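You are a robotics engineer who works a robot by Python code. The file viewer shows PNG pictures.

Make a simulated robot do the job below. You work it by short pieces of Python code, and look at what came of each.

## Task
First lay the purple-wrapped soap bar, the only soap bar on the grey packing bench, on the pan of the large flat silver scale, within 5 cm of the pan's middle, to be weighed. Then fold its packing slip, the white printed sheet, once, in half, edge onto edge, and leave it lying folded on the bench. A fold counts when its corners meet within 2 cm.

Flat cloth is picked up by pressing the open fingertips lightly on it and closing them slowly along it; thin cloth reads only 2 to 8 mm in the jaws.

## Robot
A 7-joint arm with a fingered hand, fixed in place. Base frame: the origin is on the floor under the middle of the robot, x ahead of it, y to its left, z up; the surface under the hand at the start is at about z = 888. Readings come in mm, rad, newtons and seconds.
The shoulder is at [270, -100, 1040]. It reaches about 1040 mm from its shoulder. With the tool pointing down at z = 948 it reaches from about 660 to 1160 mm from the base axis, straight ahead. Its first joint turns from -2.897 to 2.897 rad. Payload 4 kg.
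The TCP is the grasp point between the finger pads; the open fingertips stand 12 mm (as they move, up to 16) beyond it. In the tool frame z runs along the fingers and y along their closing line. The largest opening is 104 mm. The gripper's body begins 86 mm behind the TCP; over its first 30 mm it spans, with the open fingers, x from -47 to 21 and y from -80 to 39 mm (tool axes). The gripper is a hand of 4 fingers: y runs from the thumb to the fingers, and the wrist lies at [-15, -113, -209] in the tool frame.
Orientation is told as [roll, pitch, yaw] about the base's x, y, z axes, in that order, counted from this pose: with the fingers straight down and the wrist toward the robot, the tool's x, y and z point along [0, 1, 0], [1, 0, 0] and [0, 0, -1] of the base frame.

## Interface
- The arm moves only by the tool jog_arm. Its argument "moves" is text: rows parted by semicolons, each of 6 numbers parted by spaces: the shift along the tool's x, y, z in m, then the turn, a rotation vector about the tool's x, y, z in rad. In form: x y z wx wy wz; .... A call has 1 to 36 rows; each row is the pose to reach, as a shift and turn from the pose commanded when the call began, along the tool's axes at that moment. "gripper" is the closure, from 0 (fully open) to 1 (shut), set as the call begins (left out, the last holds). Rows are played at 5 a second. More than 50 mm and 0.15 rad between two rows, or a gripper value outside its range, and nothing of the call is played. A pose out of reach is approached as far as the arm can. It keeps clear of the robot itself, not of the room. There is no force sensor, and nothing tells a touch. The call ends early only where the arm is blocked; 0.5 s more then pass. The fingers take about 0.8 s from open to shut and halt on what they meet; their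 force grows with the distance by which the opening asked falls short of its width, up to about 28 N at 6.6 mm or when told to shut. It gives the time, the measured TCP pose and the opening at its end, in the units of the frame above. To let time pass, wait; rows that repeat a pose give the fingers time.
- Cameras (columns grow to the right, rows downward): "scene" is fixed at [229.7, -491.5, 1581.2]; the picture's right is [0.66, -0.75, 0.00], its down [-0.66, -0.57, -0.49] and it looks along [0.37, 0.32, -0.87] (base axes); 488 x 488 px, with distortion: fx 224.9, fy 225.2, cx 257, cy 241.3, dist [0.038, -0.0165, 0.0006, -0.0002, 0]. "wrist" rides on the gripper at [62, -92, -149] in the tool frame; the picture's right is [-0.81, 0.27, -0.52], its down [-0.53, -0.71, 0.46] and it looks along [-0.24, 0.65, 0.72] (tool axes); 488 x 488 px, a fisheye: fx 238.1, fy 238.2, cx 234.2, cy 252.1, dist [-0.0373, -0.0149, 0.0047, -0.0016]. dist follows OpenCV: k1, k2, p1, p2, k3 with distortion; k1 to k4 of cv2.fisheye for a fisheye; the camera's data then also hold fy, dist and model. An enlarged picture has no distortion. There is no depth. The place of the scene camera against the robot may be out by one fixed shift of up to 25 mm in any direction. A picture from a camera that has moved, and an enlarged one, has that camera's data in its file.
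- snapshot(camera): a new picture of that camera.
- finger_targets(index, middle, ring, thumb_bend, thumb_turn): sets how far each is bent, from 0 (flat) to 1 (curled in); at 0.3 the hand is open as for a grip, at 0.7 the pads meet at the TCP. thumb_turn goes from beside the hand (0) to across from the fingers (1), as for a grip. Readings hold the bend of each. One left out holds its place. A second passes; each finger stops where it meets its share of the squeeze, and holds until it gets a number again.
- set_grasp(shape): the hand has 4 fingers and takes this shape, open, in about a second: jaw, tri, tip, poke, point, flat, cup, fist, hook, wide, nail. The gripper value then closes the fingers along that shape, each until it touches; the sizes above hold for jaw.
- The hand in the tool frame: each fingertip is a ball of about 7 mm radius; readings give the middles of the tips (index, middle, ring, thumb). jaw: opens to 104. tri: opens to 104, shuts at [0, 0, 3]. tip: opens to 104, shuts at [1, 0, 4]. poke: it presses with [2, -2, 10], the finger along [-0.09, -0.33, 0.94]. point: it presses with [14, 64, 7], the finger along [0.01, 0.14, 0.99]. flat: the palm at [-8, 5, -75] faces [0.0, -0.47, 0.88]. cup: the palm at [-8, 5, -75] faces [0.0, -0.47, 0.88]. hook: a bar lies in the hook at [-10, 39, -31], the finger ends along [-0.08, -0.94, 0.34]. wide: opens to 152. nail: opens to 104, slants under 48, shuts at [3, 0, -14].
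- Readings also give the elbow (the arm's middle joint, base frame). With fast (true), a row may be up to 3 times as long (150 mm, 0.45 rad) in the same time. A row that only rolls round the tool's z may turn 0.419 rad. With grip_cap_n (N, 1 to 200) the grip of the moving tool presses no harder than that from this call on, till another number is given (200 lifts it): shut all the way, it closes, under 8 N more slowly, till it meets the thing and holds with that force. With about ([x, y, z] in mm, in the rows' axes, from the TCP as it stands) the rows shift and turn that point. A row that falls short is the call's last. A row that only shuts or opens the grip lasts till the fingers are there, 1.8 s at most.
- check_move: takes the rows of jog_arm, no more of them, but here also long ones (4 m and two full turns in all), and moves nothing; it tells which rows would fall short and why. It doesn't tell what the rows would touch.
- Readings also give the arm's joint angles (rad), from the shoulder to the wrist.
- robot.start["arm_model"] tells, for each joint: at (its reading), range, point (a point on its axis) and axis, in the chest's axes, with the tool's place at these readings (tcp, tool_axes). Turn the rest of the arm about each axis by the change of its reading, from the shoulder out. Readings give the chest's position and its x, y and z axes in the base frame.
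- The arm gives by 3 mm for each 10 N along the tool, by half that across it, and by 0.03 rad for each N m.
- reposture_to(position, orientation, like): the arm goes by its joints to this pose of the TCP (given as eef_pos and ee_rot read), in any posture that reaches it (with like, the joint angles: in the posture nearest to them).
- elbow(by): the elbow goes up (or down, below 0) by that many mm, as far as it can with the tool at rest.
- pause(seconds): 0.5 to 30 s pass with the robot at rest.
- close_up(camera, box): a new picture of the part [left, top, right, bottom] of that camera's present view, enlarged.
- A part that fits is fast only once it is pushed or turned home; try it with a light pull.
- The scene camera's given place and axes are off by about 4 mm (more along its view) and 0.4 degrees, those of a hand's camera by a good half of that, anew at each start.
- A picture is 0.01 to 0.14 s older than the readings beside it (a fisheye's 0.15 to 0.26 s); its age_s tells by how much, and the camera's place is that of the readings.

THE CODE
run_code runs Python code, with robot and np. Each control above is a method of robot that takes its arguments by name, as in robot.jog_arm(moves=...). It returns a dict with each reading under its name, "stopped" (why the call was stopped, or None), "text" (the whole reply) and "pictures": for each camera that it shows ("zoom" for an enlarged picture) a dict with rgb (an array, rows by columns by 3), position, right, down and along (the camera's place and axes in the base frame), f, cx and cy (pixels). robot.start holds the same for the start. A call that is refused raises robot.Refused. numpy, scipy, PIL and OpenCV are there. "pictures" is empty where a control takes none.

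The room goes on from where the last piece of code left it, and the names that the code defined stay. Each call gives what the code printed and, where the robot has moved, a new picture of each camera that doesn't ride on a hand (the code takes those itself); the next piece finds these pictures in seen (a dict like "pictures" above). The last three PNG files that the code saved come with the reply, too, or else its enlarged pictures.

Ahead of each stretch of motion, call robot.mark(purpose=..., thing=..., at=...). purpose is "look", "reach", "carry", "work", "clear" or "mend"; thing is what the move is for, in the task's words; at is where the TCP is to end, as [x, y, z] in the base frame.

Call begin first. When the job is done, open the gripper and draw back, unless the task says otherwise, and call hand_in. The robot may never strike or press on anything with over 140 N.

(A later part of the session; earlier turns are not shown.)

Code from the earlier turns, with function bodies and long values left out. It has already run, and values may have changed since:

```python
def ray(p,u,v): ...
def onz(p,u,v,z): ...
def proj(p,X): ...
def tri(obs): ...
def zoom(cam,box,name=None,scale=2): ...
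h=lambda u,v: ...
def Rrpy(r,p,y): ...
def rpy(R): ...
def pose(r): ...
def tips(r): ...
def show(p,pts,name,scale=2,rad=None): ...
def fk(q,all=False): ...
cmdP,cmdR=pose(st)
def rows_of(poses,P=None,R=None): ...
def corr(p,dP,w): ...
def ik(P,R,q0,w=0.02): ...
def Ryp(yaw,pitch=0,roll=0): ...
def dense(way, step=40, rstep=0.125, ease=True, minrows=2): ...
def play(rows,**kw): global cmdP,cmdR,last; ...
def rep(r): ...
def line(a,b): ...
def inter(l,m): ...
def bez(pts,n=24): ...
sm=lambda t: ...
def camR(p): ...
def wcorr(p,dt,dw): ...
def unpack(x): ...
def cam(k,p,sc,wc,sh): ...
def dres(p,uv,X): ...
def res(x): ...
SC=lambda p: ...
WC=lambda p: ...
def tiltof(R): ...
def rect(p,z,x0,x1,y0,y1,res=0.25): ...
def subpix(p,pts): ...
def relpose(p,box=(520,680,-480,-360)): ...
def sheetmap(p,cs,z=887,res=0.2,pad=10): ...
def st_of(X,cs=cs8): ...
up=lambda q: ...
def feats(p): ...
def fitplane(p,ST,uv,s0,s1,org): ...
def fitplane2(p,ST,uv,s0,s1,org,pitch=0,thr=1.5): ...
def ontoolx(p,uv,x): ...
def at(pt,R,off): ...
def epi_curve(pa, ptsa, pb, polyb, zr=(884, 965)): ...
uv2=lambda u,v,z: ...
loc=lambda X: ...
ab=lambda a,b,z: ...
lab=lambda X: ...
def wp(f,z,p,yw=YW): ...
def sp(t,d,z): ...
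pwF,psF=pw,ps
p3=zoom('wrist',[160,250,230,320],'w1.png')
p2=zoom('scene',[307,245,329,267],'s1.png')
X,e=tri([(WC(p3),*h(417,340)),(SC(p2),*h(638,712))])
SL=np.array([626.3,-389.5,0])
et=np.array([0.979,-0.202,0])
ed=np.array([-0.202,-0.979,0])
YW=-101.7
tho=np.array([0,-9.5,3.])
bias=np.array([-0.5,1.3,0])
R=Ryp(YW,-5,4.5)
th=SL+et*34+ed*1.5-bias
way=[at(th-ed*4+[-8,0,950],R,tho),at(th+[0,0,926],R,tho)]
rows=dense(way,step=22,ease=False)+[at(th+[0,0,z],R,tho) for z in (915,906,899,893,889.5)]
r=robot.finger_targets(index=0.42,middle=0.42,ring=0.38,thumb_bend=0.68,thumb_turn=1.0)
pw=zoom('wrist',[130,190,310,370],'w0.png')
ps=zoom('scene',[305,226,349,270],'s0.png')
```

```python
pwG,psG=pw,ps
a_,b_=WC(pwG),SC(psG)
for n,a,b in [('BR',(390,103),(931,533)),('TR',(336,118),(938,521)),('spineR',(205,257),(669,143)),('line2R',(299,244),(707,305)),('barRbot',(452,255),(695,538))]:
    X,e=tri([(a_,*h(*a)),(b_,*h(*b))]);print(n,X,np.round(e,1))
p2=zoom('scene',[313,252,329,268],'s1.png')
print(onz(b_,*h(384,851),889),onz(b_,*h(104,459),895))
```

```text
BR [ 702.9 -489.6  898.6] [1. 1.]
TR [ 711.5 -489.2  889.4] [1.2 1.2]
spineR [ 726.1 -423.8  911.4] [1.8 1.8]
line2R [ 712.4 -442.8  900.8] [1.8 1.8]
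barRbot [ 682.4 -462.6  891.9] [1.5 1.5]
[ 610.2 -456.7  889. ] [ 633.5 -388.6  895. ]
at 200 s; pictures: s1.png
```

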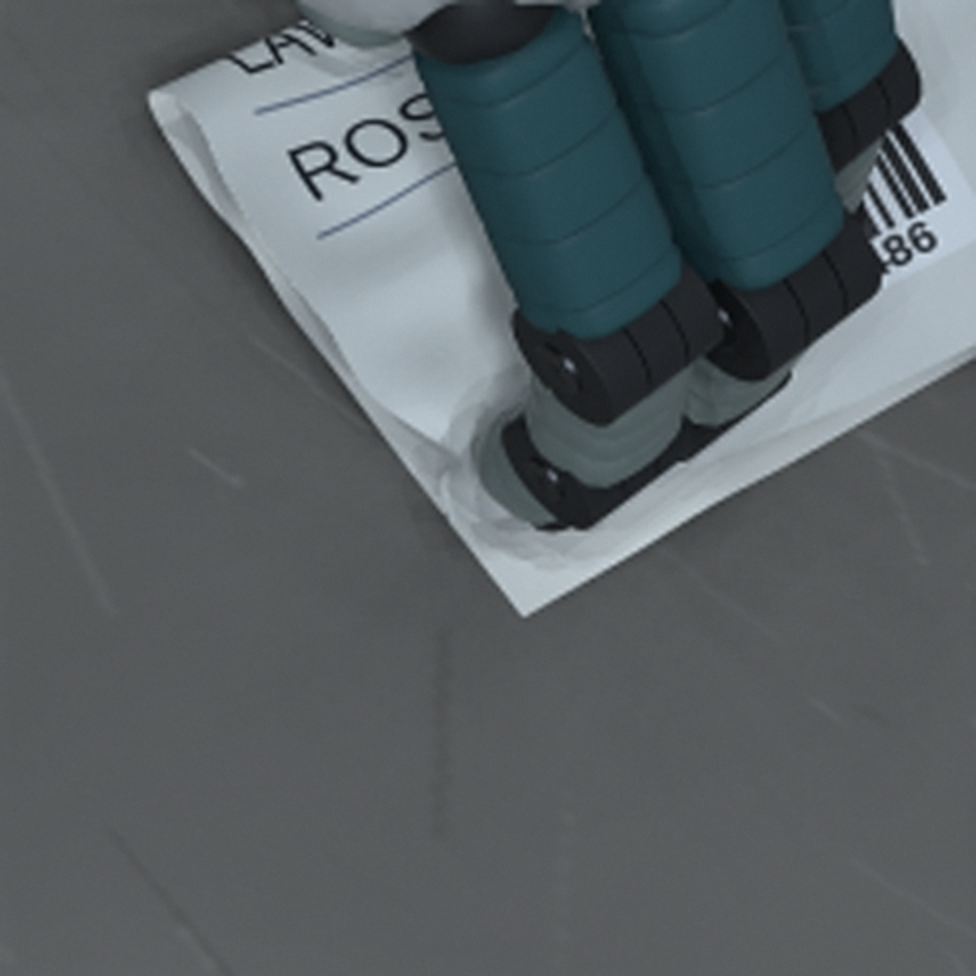

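```python
r=robot.pause(seconds=0.5); last=r; rep(r); print(tips(r))
pw=zoom('wrist',[130,190,310,370],'w0.png')
p2=zoom('scene',[316,256,328,268],'s1.png')
for t in tips(r): print(np.array(proj(SC(p2),t-[0,0,6]))*2)
```

```text
t 200.2 pos [ 657.1 -405.4  899.1] err [-0.6  2.7  5.8] rot err deg [-0.1 -0.4  0. ] w 33.2 bend [0.42, 0.42, 0.38, 0.71, 1.0] 
 tips [[5.3, 43.5, 3.8], [-11.0, 44.4, 4.0], [-27.1, 49.0, 0.2], [1.6, -3.8, 1.9]] 
 q [-1.873, -0.696, -2.079, 2.246, -1.583, 1.278, 2.615] elbow [387.5, -364.1, 1354.5]
[[ 653.7 -449.3  899.6]
 [ 637.6 -447.   898.1]
 [ 620.7 -447.9  900.9]
 [ 659.6 -402.2  897. ]]
[[664.4 236.3]]
[[565.  326.6]]
[[494.8 424.1]]
[[339.4 -29.7]]
at 200 s; pictures: scene, w0.png, s1.png
```

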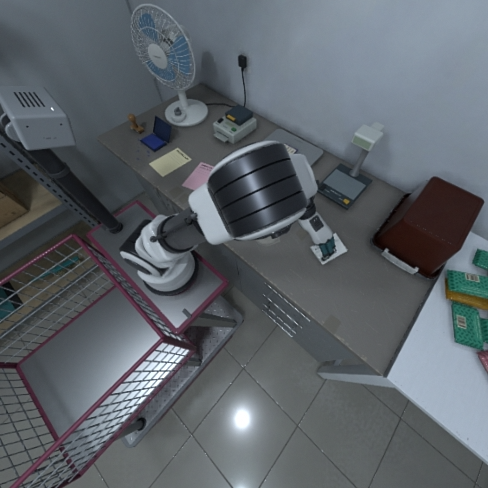

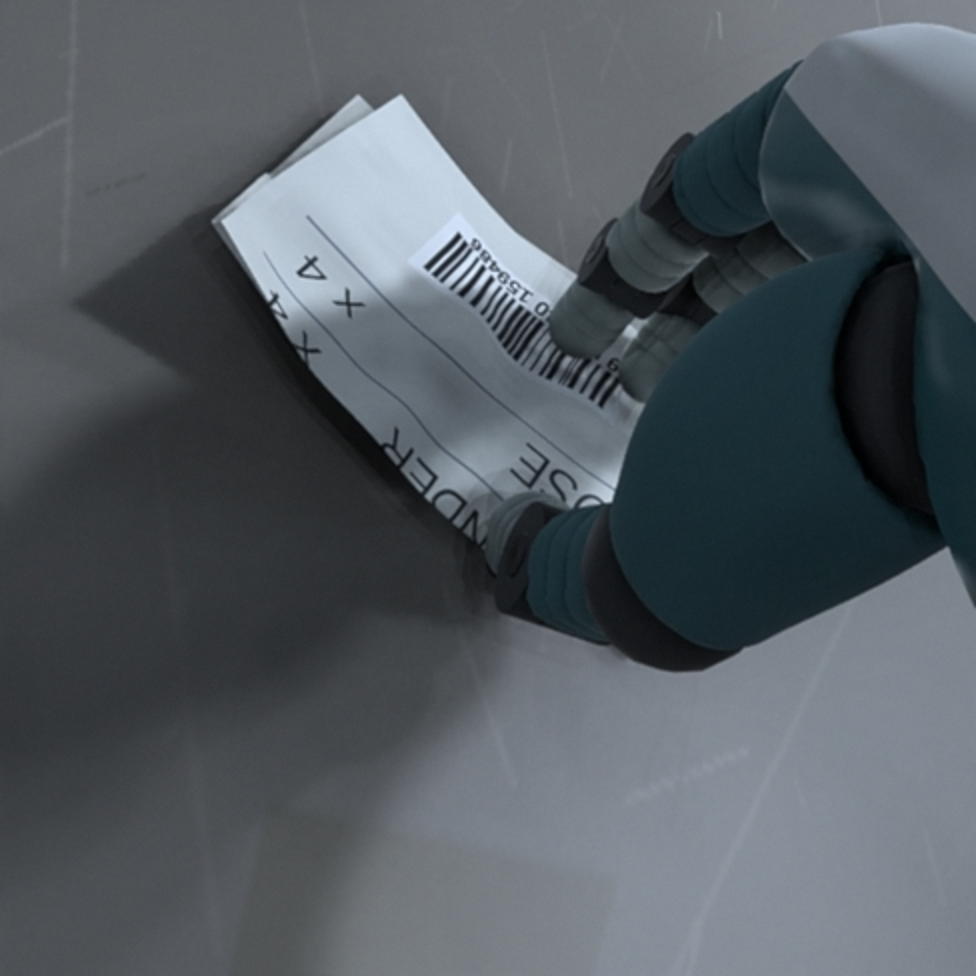

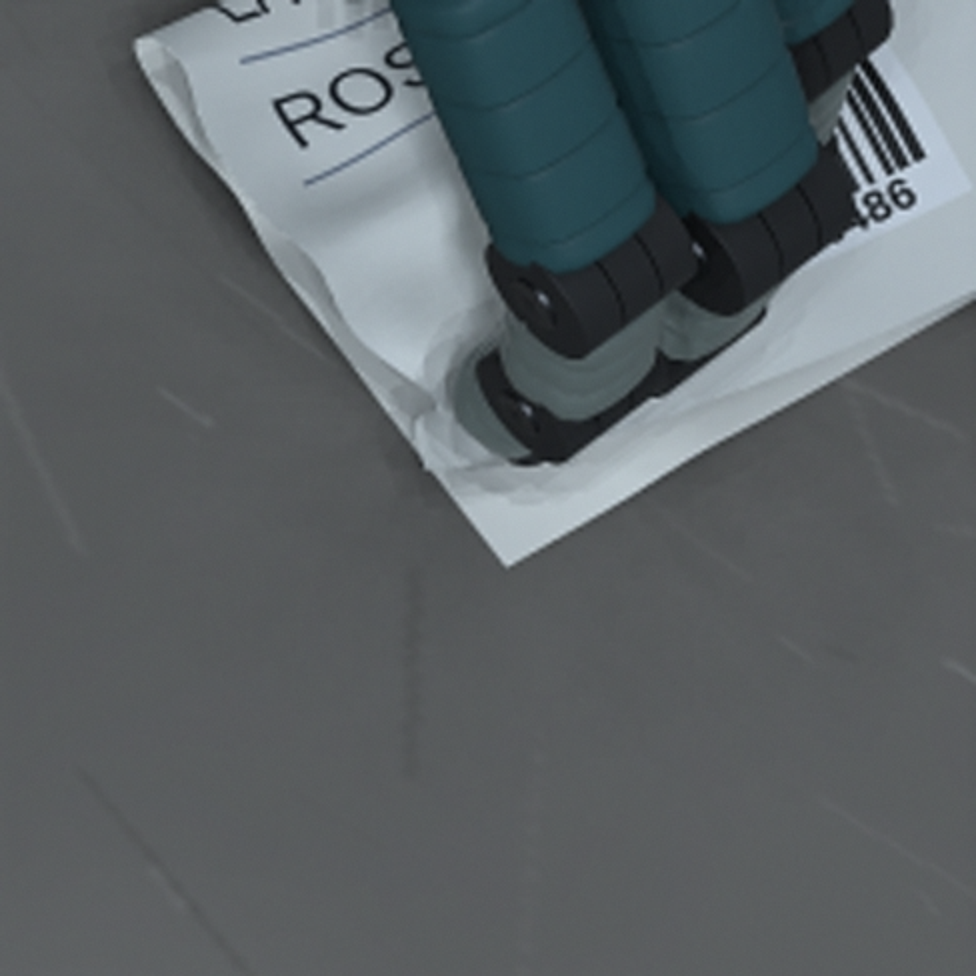

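```python
print(onz(SC(p2),*h(424,470),894),onz(SC(p2),*h(506,568),889))
tho=np.array([1.6,-3.8,1.9])
th=cmdP+cmdR@tho
R1=Ryp(YW,1,10)
P1,_=at(th+[0,0,4.5],R1,tho)
for o in last['fingertips']: print(P1+R1@np.array(o))
r=play([(0.5*(P1+cmdP),Ryp(YW,-2,7.2)),(P1,R1),(P1,R1)]); rep(r); print(tips(r))
p2=zoom('scene',[311,249,331,269],'s1.png')
R=Ryp(YW,-10,0)
P3=np.array([616,-372,975.])
robot.mark(purpose='clear',thing='packing slip',at=[float(x) for x in P3])
r=play(dense([(cmdP+[0,0,25],cmdR),(cmdP+[-5,8,50],Ryp(YW,-3,6)),(P3,R)],step=22)); rep(r)
pw=zoom('wrist',[110,150,290,330]); pw=zoom('wrist',[90,170,270,350],'w0.png')
ps=zoom('scene',[305,226,349,270],'s0.png')
```

```text
[ 611.4 -445.1  894. ] [ 610.2 -458.1  889. ]
[ 654.4 -452.   893.7]
[ 638.6 -449.6  890.6]
[ 621.5 -450.7  891.5]
[ 660.1 -404.9  895.7]
t 201.2 pos [ 656.8 -407.5  901.7] err [-0.7  0.8  4.5] rot err deg [-1.  -0.   0.1] w 34.9 bend [0.42, 0.42, 0.38, 0.7, 1.0] 
 tips [[5.3, 43.5, 3.8], [-11.0, 44.4, 4.0], [-27.1, 49.0, 0.2], [2.1, -5.9, 2.4]] 
 q [-1.77, -0.665, -2.033, 2.283, -1.613, 1.145, 2.648] elbow [359.1, -363.7, 1363.7]
[[ 653.8 -451.3  898.9]
 [ 638.  -449.   895.8]
 [ 620.9 -450.2  896.7]
 [ 660.4 -402.2  899.7]]
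t 203.0 pos [ 615.7 -368.7  976.8] err [-0.3  3.3  1.8] rot err deg [0.1 0.2 0.1] w 35.0 bend [0.42, 0.42, 0.38, 0.7, 1.0] 
 tips [[5.3, 43.5, 3.8], [-10.6, 42.8, 4.3], [-27.1, 49.0, 0.2], [2.1, -5.9, 2.4]] 
 q [-1.796, -0.468, -1.927, 2.311, -1.356, 1.339, 2.477] elbow [353.9, -289.8, 1411.6]
at 203 s; pictures: scene, s1.png, w0.png, s0.png
```

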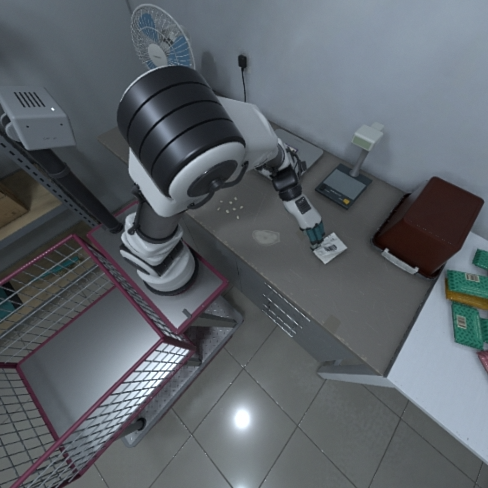

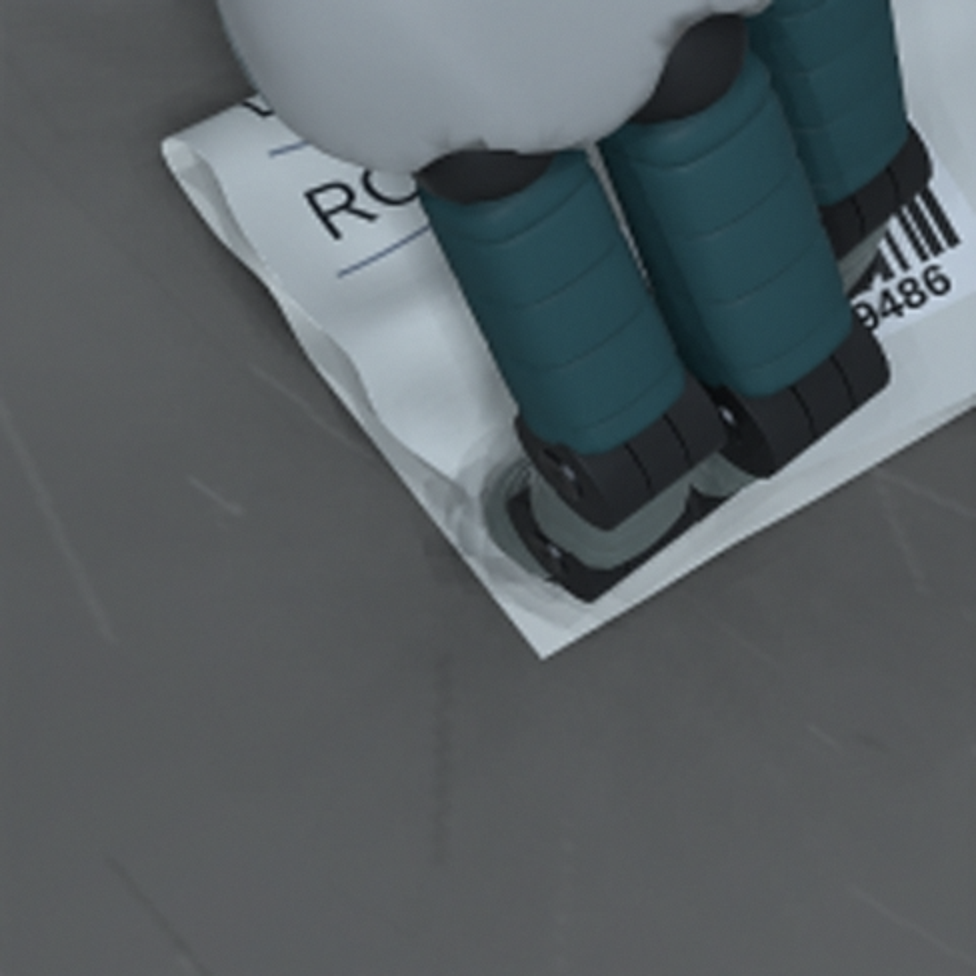

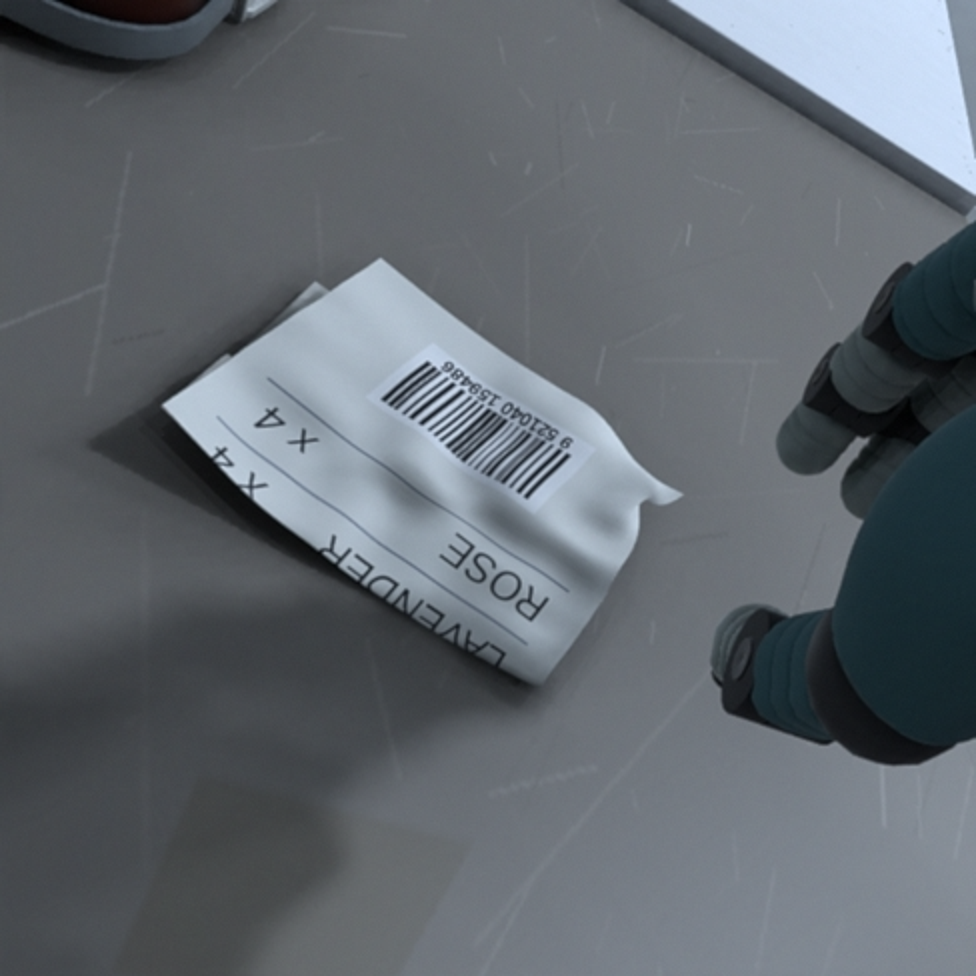

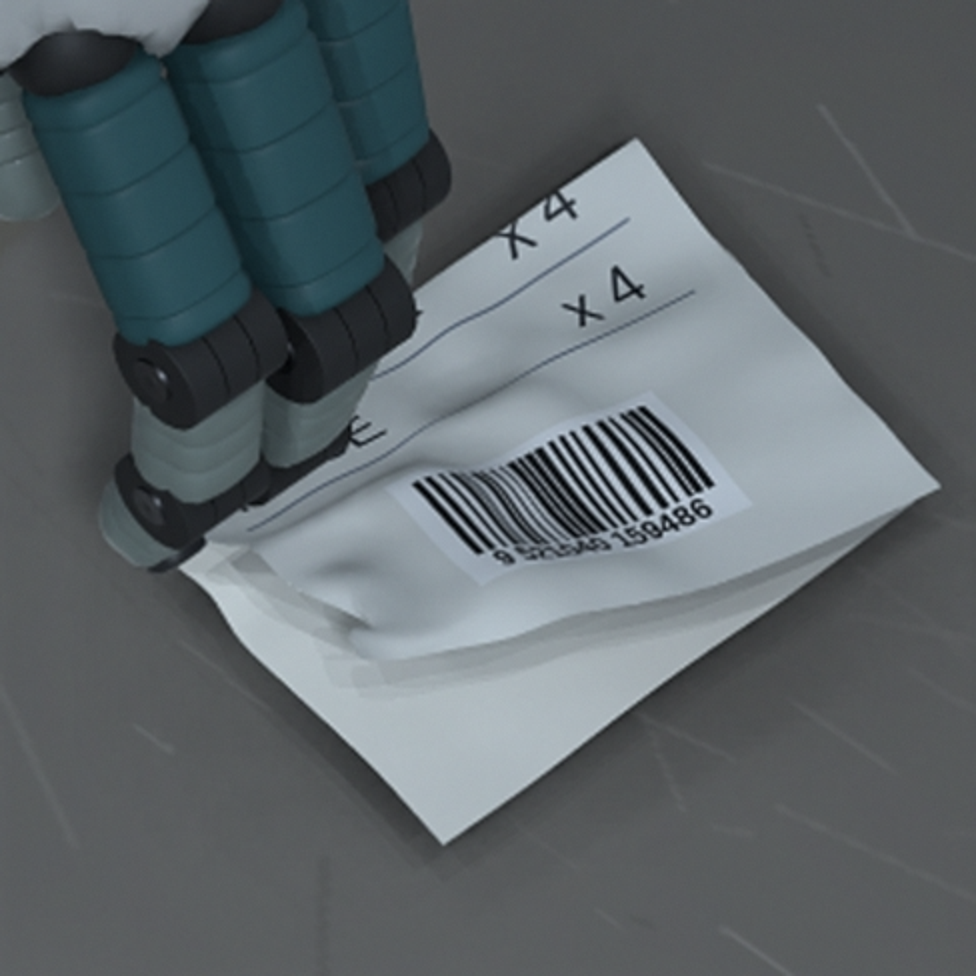

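```python
pwH,psH=pw,ps
p2=zoom('scene',[309,245,331,267],'s1.png')
a_,b_=WC(pwH),SC(psH)
G={}
for n,a,b in [('BR',(381,258),(941,487)),('BL',(683,494),(365,659)),('spineR',(163,405),(636,138)),('line2L',(569,592),(248,532)),
  ('line1R',(218,417),(629,219)),('line2R',(267,377),(694,292)),('barLtop',(531,497),(415,483)),('barLbot',(567,452),(479,552)),
  ('barRbot',(427,363),(712,485)),('barRtop',(383,401),(649,406)),('Zk',(645,499),(369,628))]:
    X,e=tri([(a_,*h(*a)),(b_,*h(*b))]);G[n]=X;print(n,X,np.round(e,1))
for z in (888,893,898,903): print(z,'TL',onz(b_,*h(444,846),z),'TR',onz(a_,*h(315,281),z),'spineL',onz(a_,*h(540,684),z),'line1L',onz(a_,*h(527,643),z))
```

```text
BR [ 703.8 -487.   909.4] [0.5 0.5]
BL [ 614.9 -439.4  923.1] [0.6 0.6]
spineR [ 728.7 -419.5  906. ] [0.6 0.6]
line2L [ 632.6 -412.9  903. ] [0.4 0.4]
line1R [ 719.1 -426.1  900.5] [0.6 0.6]
line2R [ 714.1 -440.9  901.6] [0.3 0.3]
barLtop [ 650.1 -428.   912.9] [0.5 0.5]
barLbot [ 644.8 -442.1  916.7] [0.1 0.1]
barRbot [ 683.1 -461.1  906.8] [0.5 0.5]
barRtop [ 689.5 -446.2  904.3] [1.1 1.1]
Zk [ 622.7 -436.9  918. ] [0.2 0.2]
888 TL [ 617.3 -462.8  888. ] TR [ 716.1 -490.2  888. ] spineL [ 629.8 -395.2  888. ] line1L [ 635.3 -404.7  888. ]
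893 TL [ 614.6 -463.   893. ] TR [ 715.7 -485.1  893. ] spineL [ 631.4 -392.2  893. ] line1L [ 636.7 -401.6  893. ]
898 TL [ 611.9 -463.3  898. ] TR [ 715.3 -480.   898. ] spineL [ 633.  -389.3  898. ] line1L [ 638.2 -398.4  898. ]
903 TL [ 609.1 -463.5  903. ] TR [ 714.9 -474.9  903. ] spineL [ 634.5 -386.3  903. ] line1L [ 639.6 -395.3  903. ]
at 203 s; pictures: s1.png
```

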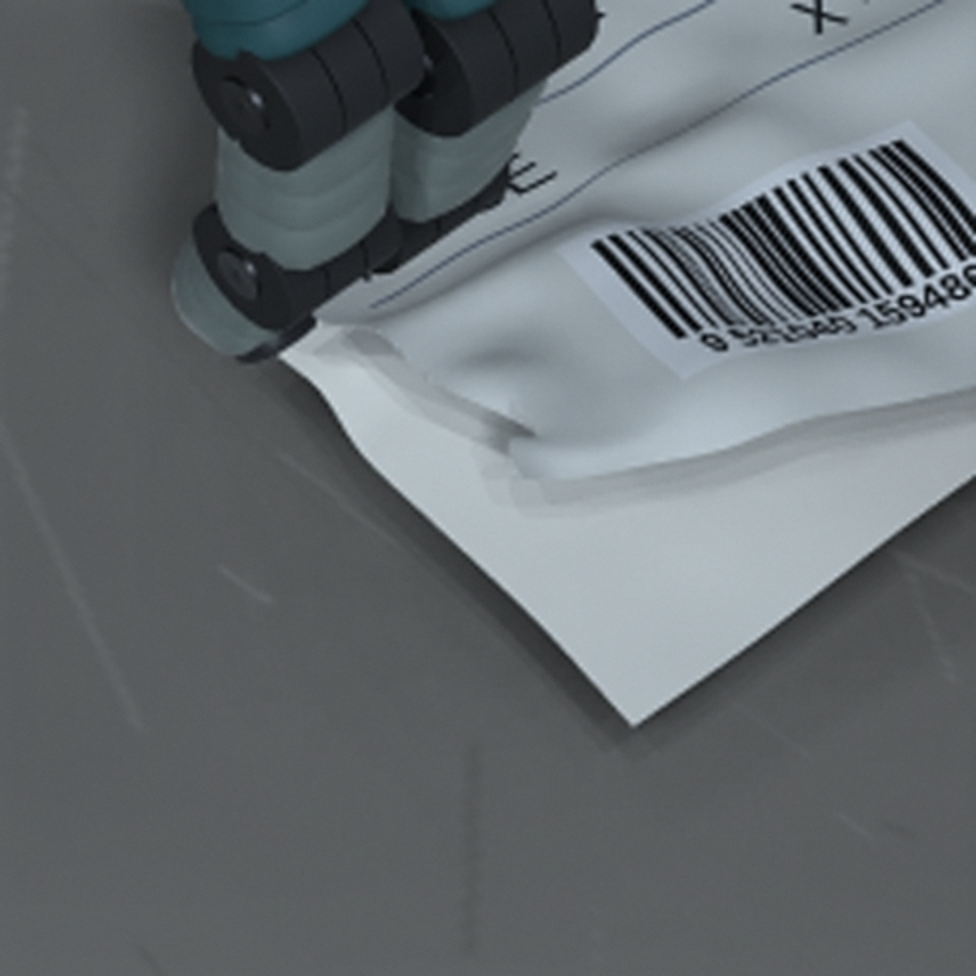

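```python
YW=-106;Rz=Ryp(YW);et=Rz[:,0]*[1,1,0];ed=Rz[:,1]*[1,1,0];print(et,ed)
R=Ryp(YW,-1,-1)
po=np.array([-2.5,27.5,4.6]);bias=np.array([-0.5,1.5,0])
pc=np.array([641.8,-422.2,0])-bias
way=[at(pc-ed*6+[-3,0,945],R,po),at(pc+[0,0,922],R,po)]
rows=dense(way,step=20,ease=False)+[at(pc+[0,0,z],R,po) for z in (911,902,895,889.5)]
robot.mark(purpose='mend',thing='packing slip',at=[float(x) for x in rows[-1][0]])
r=play(rows,gripper=0.62); rep(r); print(tips(r))
pw=zoom('wrist',[110,190,310,390]); pw=zoom('wrist',[130,190,310,370],'w0.png')
ps=zoom('scene',[305,226,349,270],'s0.png')
```

```text
[ 1.  -0.3  0. ] [-0.3 -1.   0. ]
t 205.0 pos [ 651.5 -397.6  901.1] err [-0.9  0.3  7.5] rot err deg [ 0.2 -0.3  0.3] w 40.9 bend [0.55, 0.55, 0.55, 0.53, 1.0] 
 tips [[5.3, 26.3, 3.6], [-11.0, 26.7, 3.8], [-26.1, 26.6, -0.3], [0.5, -28.7, 3.1]] 
 q [-1.873, -0.712, -2.061, 2.176, -1.415, 1.316, 2.505] elbow [393.8, -369.8, 1348.4]
[[ 649.4 -424.4  897.7]
 [ 633.6 -420.4  897.8]
 [ 619.2 -416.2  902.1]
 [ 659.7 -370.1  897.6]]
at 205 s; pictures: scene, w0.png, s0.png
```

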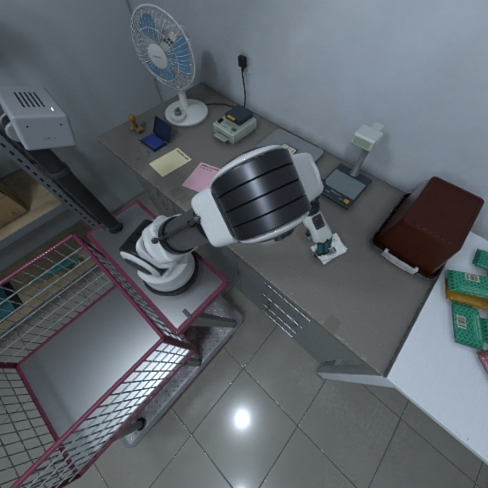

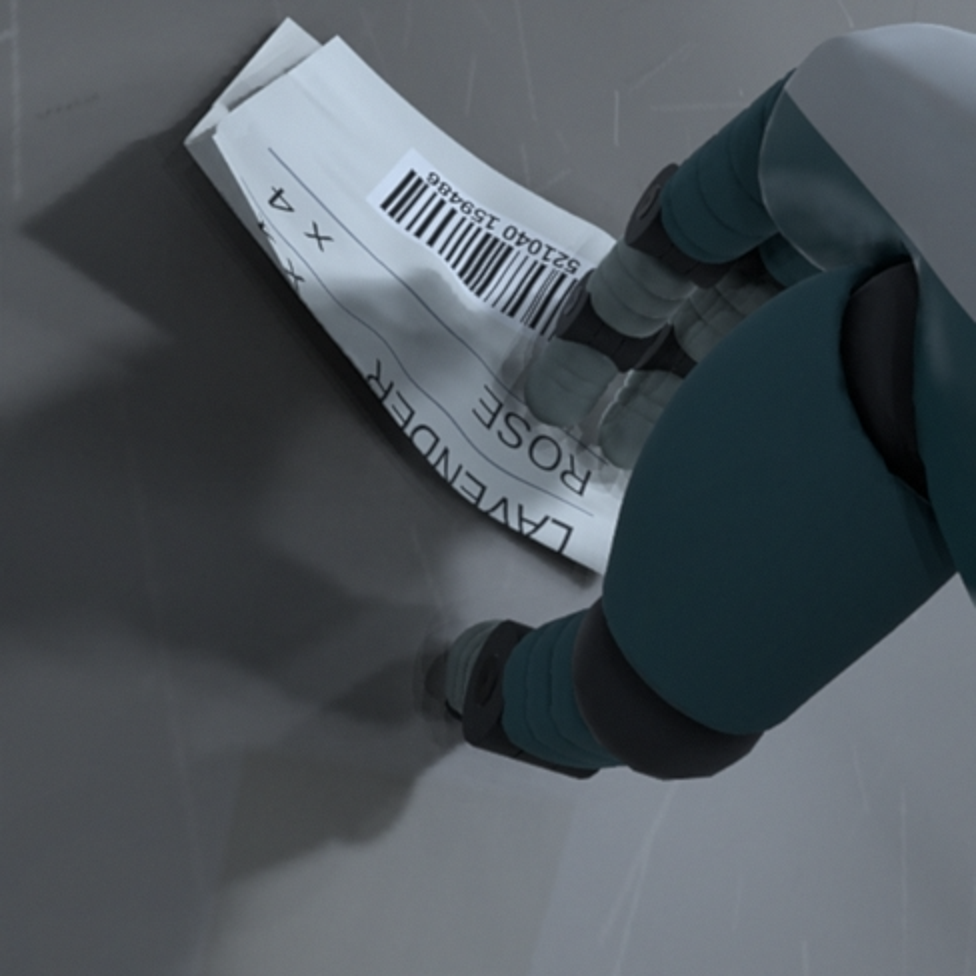

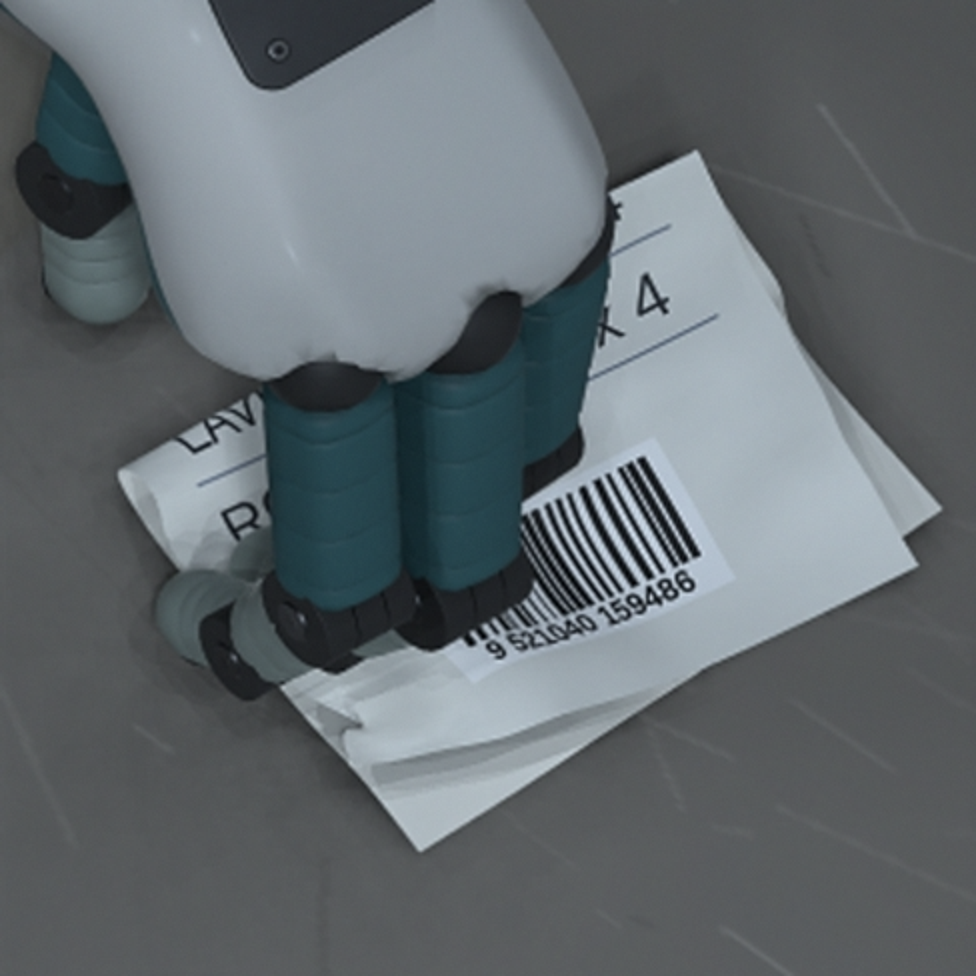

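```python
pwI,psI=pw,ps
a_,b_=WC(pwI),SC(psI)
for n,a,b in [('BR',(336,35),(919,565)),('TR',(288,17),(943,510)),('spineR',(186,143),(697,150)),('line1L',(594,516),(199,486)),('Lcorner',(570,530),(192,451)),
  ('line2R',(269,148),(718,315)),('barRbot',(415,171),(699,555))]:
    X,e=tri([(a_,*h(*a)),(b_,*h(*b))]);print(n,X,np.round(e,1))
for z in (890,893,896,899,902): print(z,onz(a_,*h(600,574),z),onz(a_,*h(500,523),z),onz(a_,*h(430,462),z),'| sc',onz(b_,*h(120,472),z),onz(b_,*h(240,400),z))
p3=zoom('wrist',[195,255,255,315],'w1.png')
```

```text
BR [ 703.1 -491.2  890. ] [0.6 0.6]
TR [ 713.3 -489.   890.9] [0.6 0.6]
spineR [ 725.8 -428.8  916.1] [0.5 0.5]
line1L [ 639.4 -401.6  894.3] [0.5 0.5]
Lcorner [ 644.  -397.5  894. ] [0.3 0.3]
line2R [ 712.1 -445.7  902.5] [0.6 0.6]
barRbot [ 682.  -465.   890.5] [0.7 0.7]
890 [ 634.8 -392.6  890. ] [ 655.7 -396.8  890. ] [ 670.2 -404.1  890. ] | sc [ 636.2 -391.   890. ] [ 659.  -397.7  890. ]
893 [ 636.7 -391.2  893. ] [ 657.3 -395.3  893. ] [ 671.4 -402.5  893. ] | sc [ 634.4 -391.4  893. ] [ 657.2 -398.1  893. ]
896 [ 638.7 -389.9  896. ] [ 658.8 -393.9  896. ] [ 672.7 -401.   896. ] | sc [ 632.7 -391.9  896. ] [ 655.3 -398.5  896. ]
899 [ 640.6 -388.5  899. ] [ 660.3 -392.5  899. ] [ 673.9 -399.4  899. ] | sc [ 631.  -392.3  899. ] [ 653.5 -398.9  899. ]
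902 [ 642.5 -387.1  902. ] [ 661.9 -391.   902. ] [ 675.2 -397.8  902. ] | sc [ 629.3 -392.8  902. ] [ 651.7 -399.4  902. ]
at 205 s; pictures: w1.png
```

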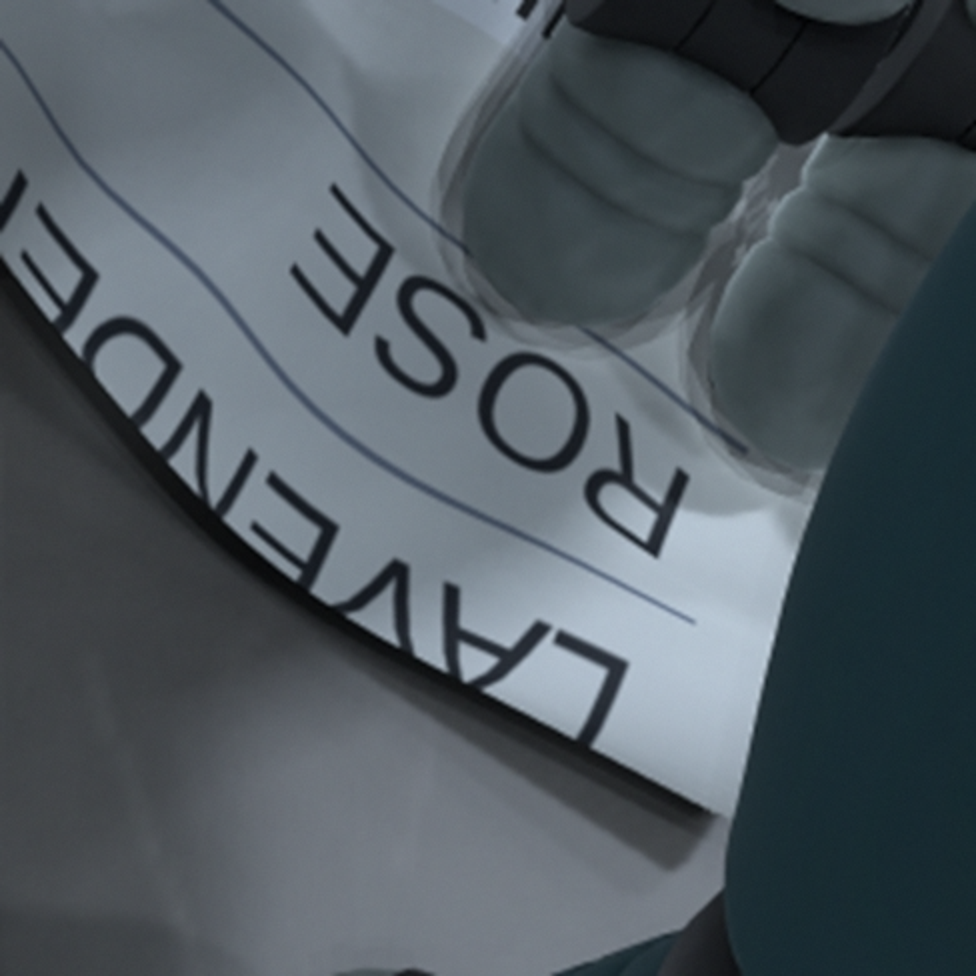

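```python
SL=np.array([634,-391.,0]);et=np.array([0.961,-0.276,0]);ed=np.array([-0.276,-0.961,0])
YW=-41
R=Ryp(YW,-1,4)
po=np.array([0,28.5,3.8])
pc=SL+et*38+ed*18
Pn,_=at(pc+[0,0,936],R,po)
way=[(cmdP+[0,0,30],cmdR),(cmdP+[-2,-1,48],Ryp(-95,-1,0)),(0.5*(cmdP+[0,0,48]+Pn)+[0,0,3],Ryp(-68,-1,2)),(Pn,R)]
print(robot.check_move(moves=rows_of(way+[at(pc+[0,0,890],R,po)]))['text'][:400])
robot.mark(purpose='mend',thing='packing slip',at=[float(x) for x in Pn-[0,0,45]])
r=play(dense(way,step=22,rstep=0.14),gripper=0.59); rep(r); print(tips(r))
pw=zoom('wrist',[110,190,310,390]); pw=zoom('wrist',[130,190,310,370],'w0.png')
ps=zoom('scene',[305,226,349,270],'s0.png')
```

```text
every row is in reach
fingertips at the last pose, as now bent (base frame): [[667.0, -411.0, 892.0], [656.0, -425.0, 890.0], [646.0, -437.0, 893.0], [621.0, -381.0, 891.0]]
t 208.0 pos [ 644.  -399.   940.5] err [0.2 1.2 1.2] rot err deg [ 0.  0. -0.] w 43.6 bend [0.54, 0.54, 0.54, 0.53, 1.0] 
 tips [[5.5, 28.1, 3.7], [-11.5, 28.6, 4.5], [-26.8, 28.4, 0.0], [0.0, -31.0, 2.7]] 
 q [-1.278, -0.63, -1.761, 2.381, -1.854, 0.553, 1.663] elbow [232.7, -357.4, 1377.1]
[[ 669.  -413.1  937.7]
 [ 658.3 -426.2  935.7]
 [ 647.9 -437.8  939.1]
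 [ 620.8 -378.5  937.3]]
at 208 s; pictures: scene, w0.png, s0.png
```

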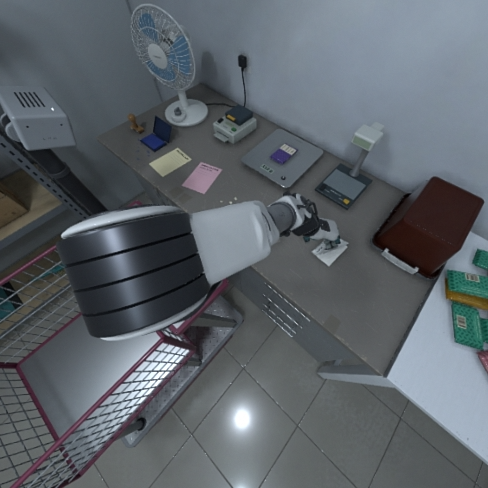

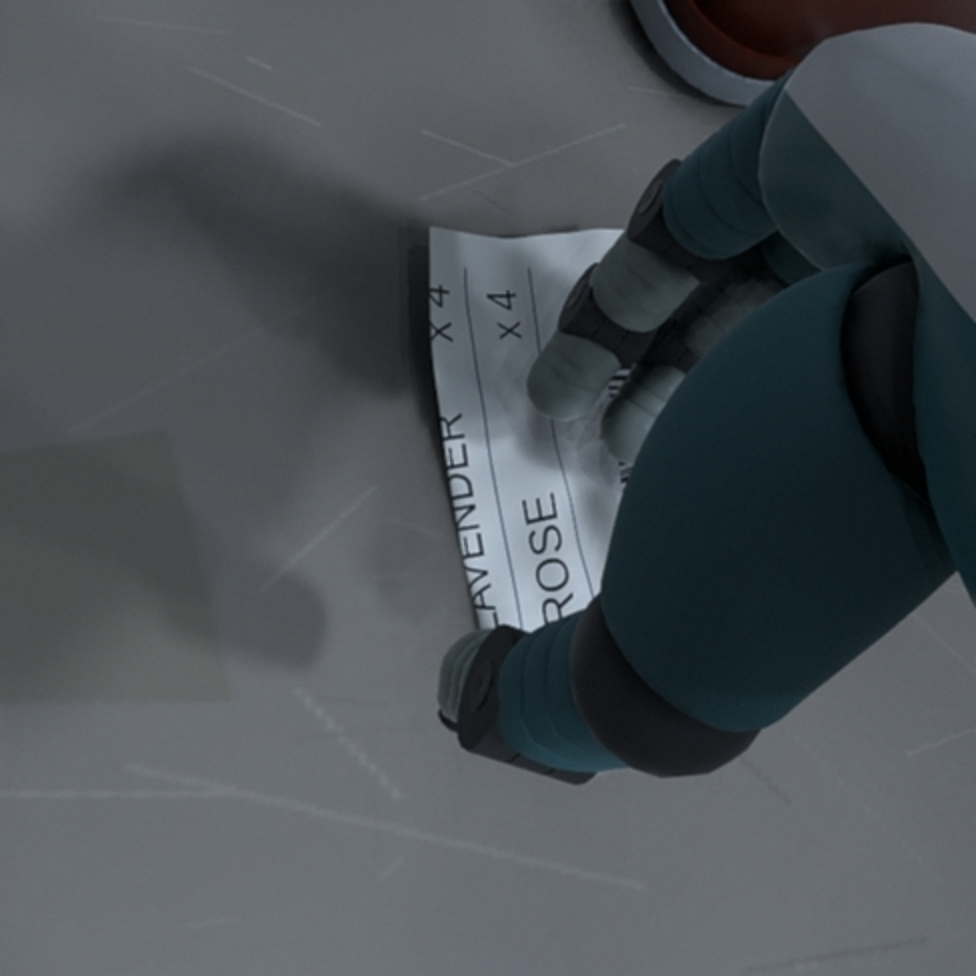

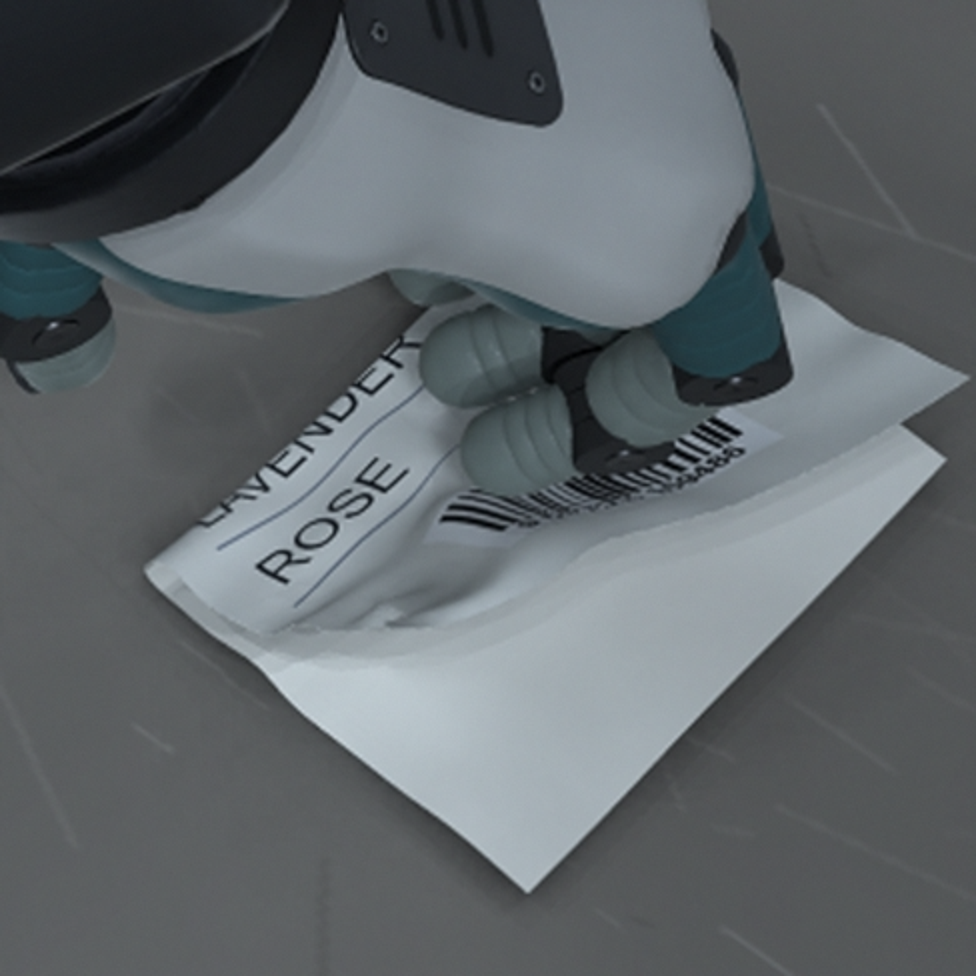

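```python
pwJ,psJ=pw,ps
a_,b_=WC(pwJ),SC(psJ)
for n,a,b in [('E-top',(524,500),(389,458)),('E-bot',(552,494),(407,472)),('Rtop',(462,415),(412,360))]:
    X,e=tri([(a_,*h(*a)),(b_,*h(*b))]);print(n,X,np.round(e,1))
for z in (888,892,896,900): print(z,'spL',onz(b_,*h(145,570),z),'TL',onz(b_,*h(528,893),z),'TR',onz(b_,*h(947,459),z),'spR',onz(a_,*h(430,227),z),'spM',onz(a_,*h(440,425),z),onz(a_,*h(478,625),z),'l2L',onz(b_,*h(294,606),z))
for z in (910,920,930): print(z,'BL',onz(b_,*h(388,625),z),'BR',onz(b_,*h(970,377),z),'barLbot',onz(b_,*h(477,531),z))
p2=zoom('scene',[310,244,334,268],'s1.png')
```

```text
E-top [ 660.7 -421.2  896.8] [0.7 0.7]
E-bot [ 658.8 -425.2  901. ] [0. 0.]
Rtop [ 681.8 -414.4  893.6] [1.2 1.2]
888 spL [ 625.8 -403.3  888. ] TL [ 619.2 -476.3  888. ] TR [ 724.1 -485.2  888. ] spR [ 736.6 -427.6  888. ] spM [ 683.6 -412.1  888. ] [ 638.7 -405.5  888. ] l2L [ 635.8 -423.8  888. ]
892 spL [ 623.6 -403.8  892. ] TL [ 617.  -476.4  892. ] TR [ 721.3 -485.3  892. ] spR [ 734.  -425.1  892. ] spM [ 682.  -409.9  892. ] [ 638.  -403.4  892. ] l2L [ 633.5 -424.2  892. ]
896 spL [ 621.4 -404.4  896. ] TL [ 614.8 -476.5  896. ] TR [ 718.5 -485.3  896. ] spR [ 731.4 -422.5  896. ] spM [ 680.5 -407.7  896. ] [ 637.3 -401.3  896. ] l2L [ 631.2 -424.6  896. ]
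900 spL [ 619.1 -404.9  900. ] TL [ 612.6 -476.6  900. ] TR [ 715.7 -485.4  900. ] spR [ 728.8 -420.   900. ] spM [ 678.9 -405.5  900. ] [ 636.6 -399.2  900. ] l2L [ 628.9 -425.   900. ]
910 BL [ 629.8 -438.2  910. ] BR [ 723.3 -480.9  910. ] barLbot [ 651.7 -439.4  910. ]
920 BL [ 623.9 -439.   920. ] BR [ 716.1 -481.1  920. ] barLbot [ 645.5 -440.2  920. ]
930 BL [ 618.1 -439.8  930. ] BR [ 708.8 -481.2  930. ] barLbot [ 639.3 -441.   930. ]
at 208 s; pictures: s1.png
```

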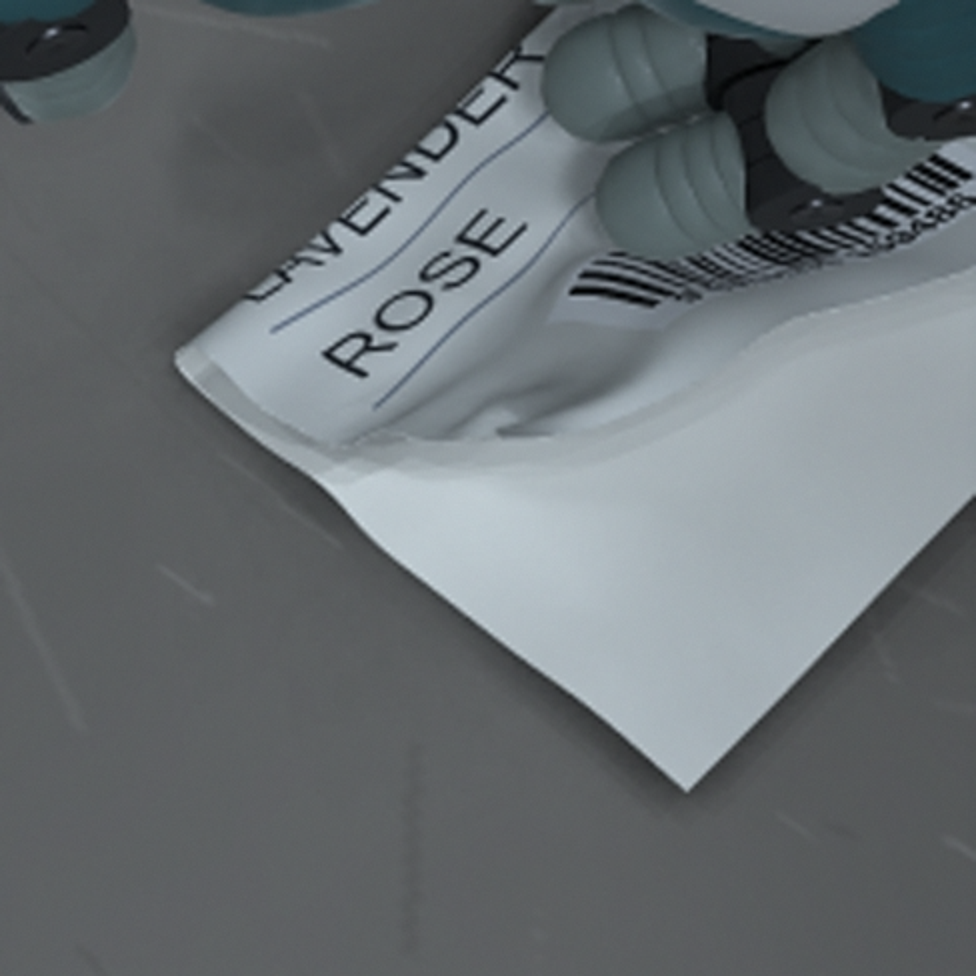

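```python
SL=np.array([623.5,-403.8,0]);et=np.array([0.993,-0.122,0]);ed=np.array([-0.122,-0.993,0])
YW=-32
R=Ryp(YW,-1,5)
ro=np.array([-26.8,28.4,0.0]);bias=np.array([0,1.0,0])
def S(t,d,z): return SL+et*t+ed*d+[0,0,z]-bias
rows=[at(S(28,30.5,932),Ryp(-38,-1,4),ro),at(S(27.5,31.5,923),Ryp(-34,-1,5),ro),at(S(27,37,913),R,ro),at(S(27,41,903),R,ro),at(S(27,42.5,896),R,ro),at(S(27,42.5,892.5),R,ro)]
r=play(rows); rep(r); print(tips(r))
pw=zoom('wrist',[110,190,310,390]); pw=zoom('wrist',[130,190,310,370],'w0.png')
ps=zoom('scene',[305,226,349,270],'s0.png')
```

```text
t 209.4 pos [ 634.7 -411.2  899.9] err [-0.5  1.4  5.6] rot err deg [ 0.1 -0.   0. ] w 43.9 bend [0.54, 0.54, 0.54, 0.52, 1.0] 
 tips [[5.5, 28.1, 3.7], [-10.2, 27.7, 3.3], [-26.8, 28.4, 0.0], [0.0, -31.0, 2.7]] 
 q [-1.272, -0.77, -1.85, 2.374, -2.014, 0.48, 1.553] elbow [216.1, -399.8, 1338.1]
[[ 661.7 -421.2  897.2]
 [ 653.  -434.3  896.2]
 [ 644.7 -448.9  898. ]
 [ 608.6 -394.6  896.7]]
at 209 s; pictures: scene, w0.png, s0.png
```

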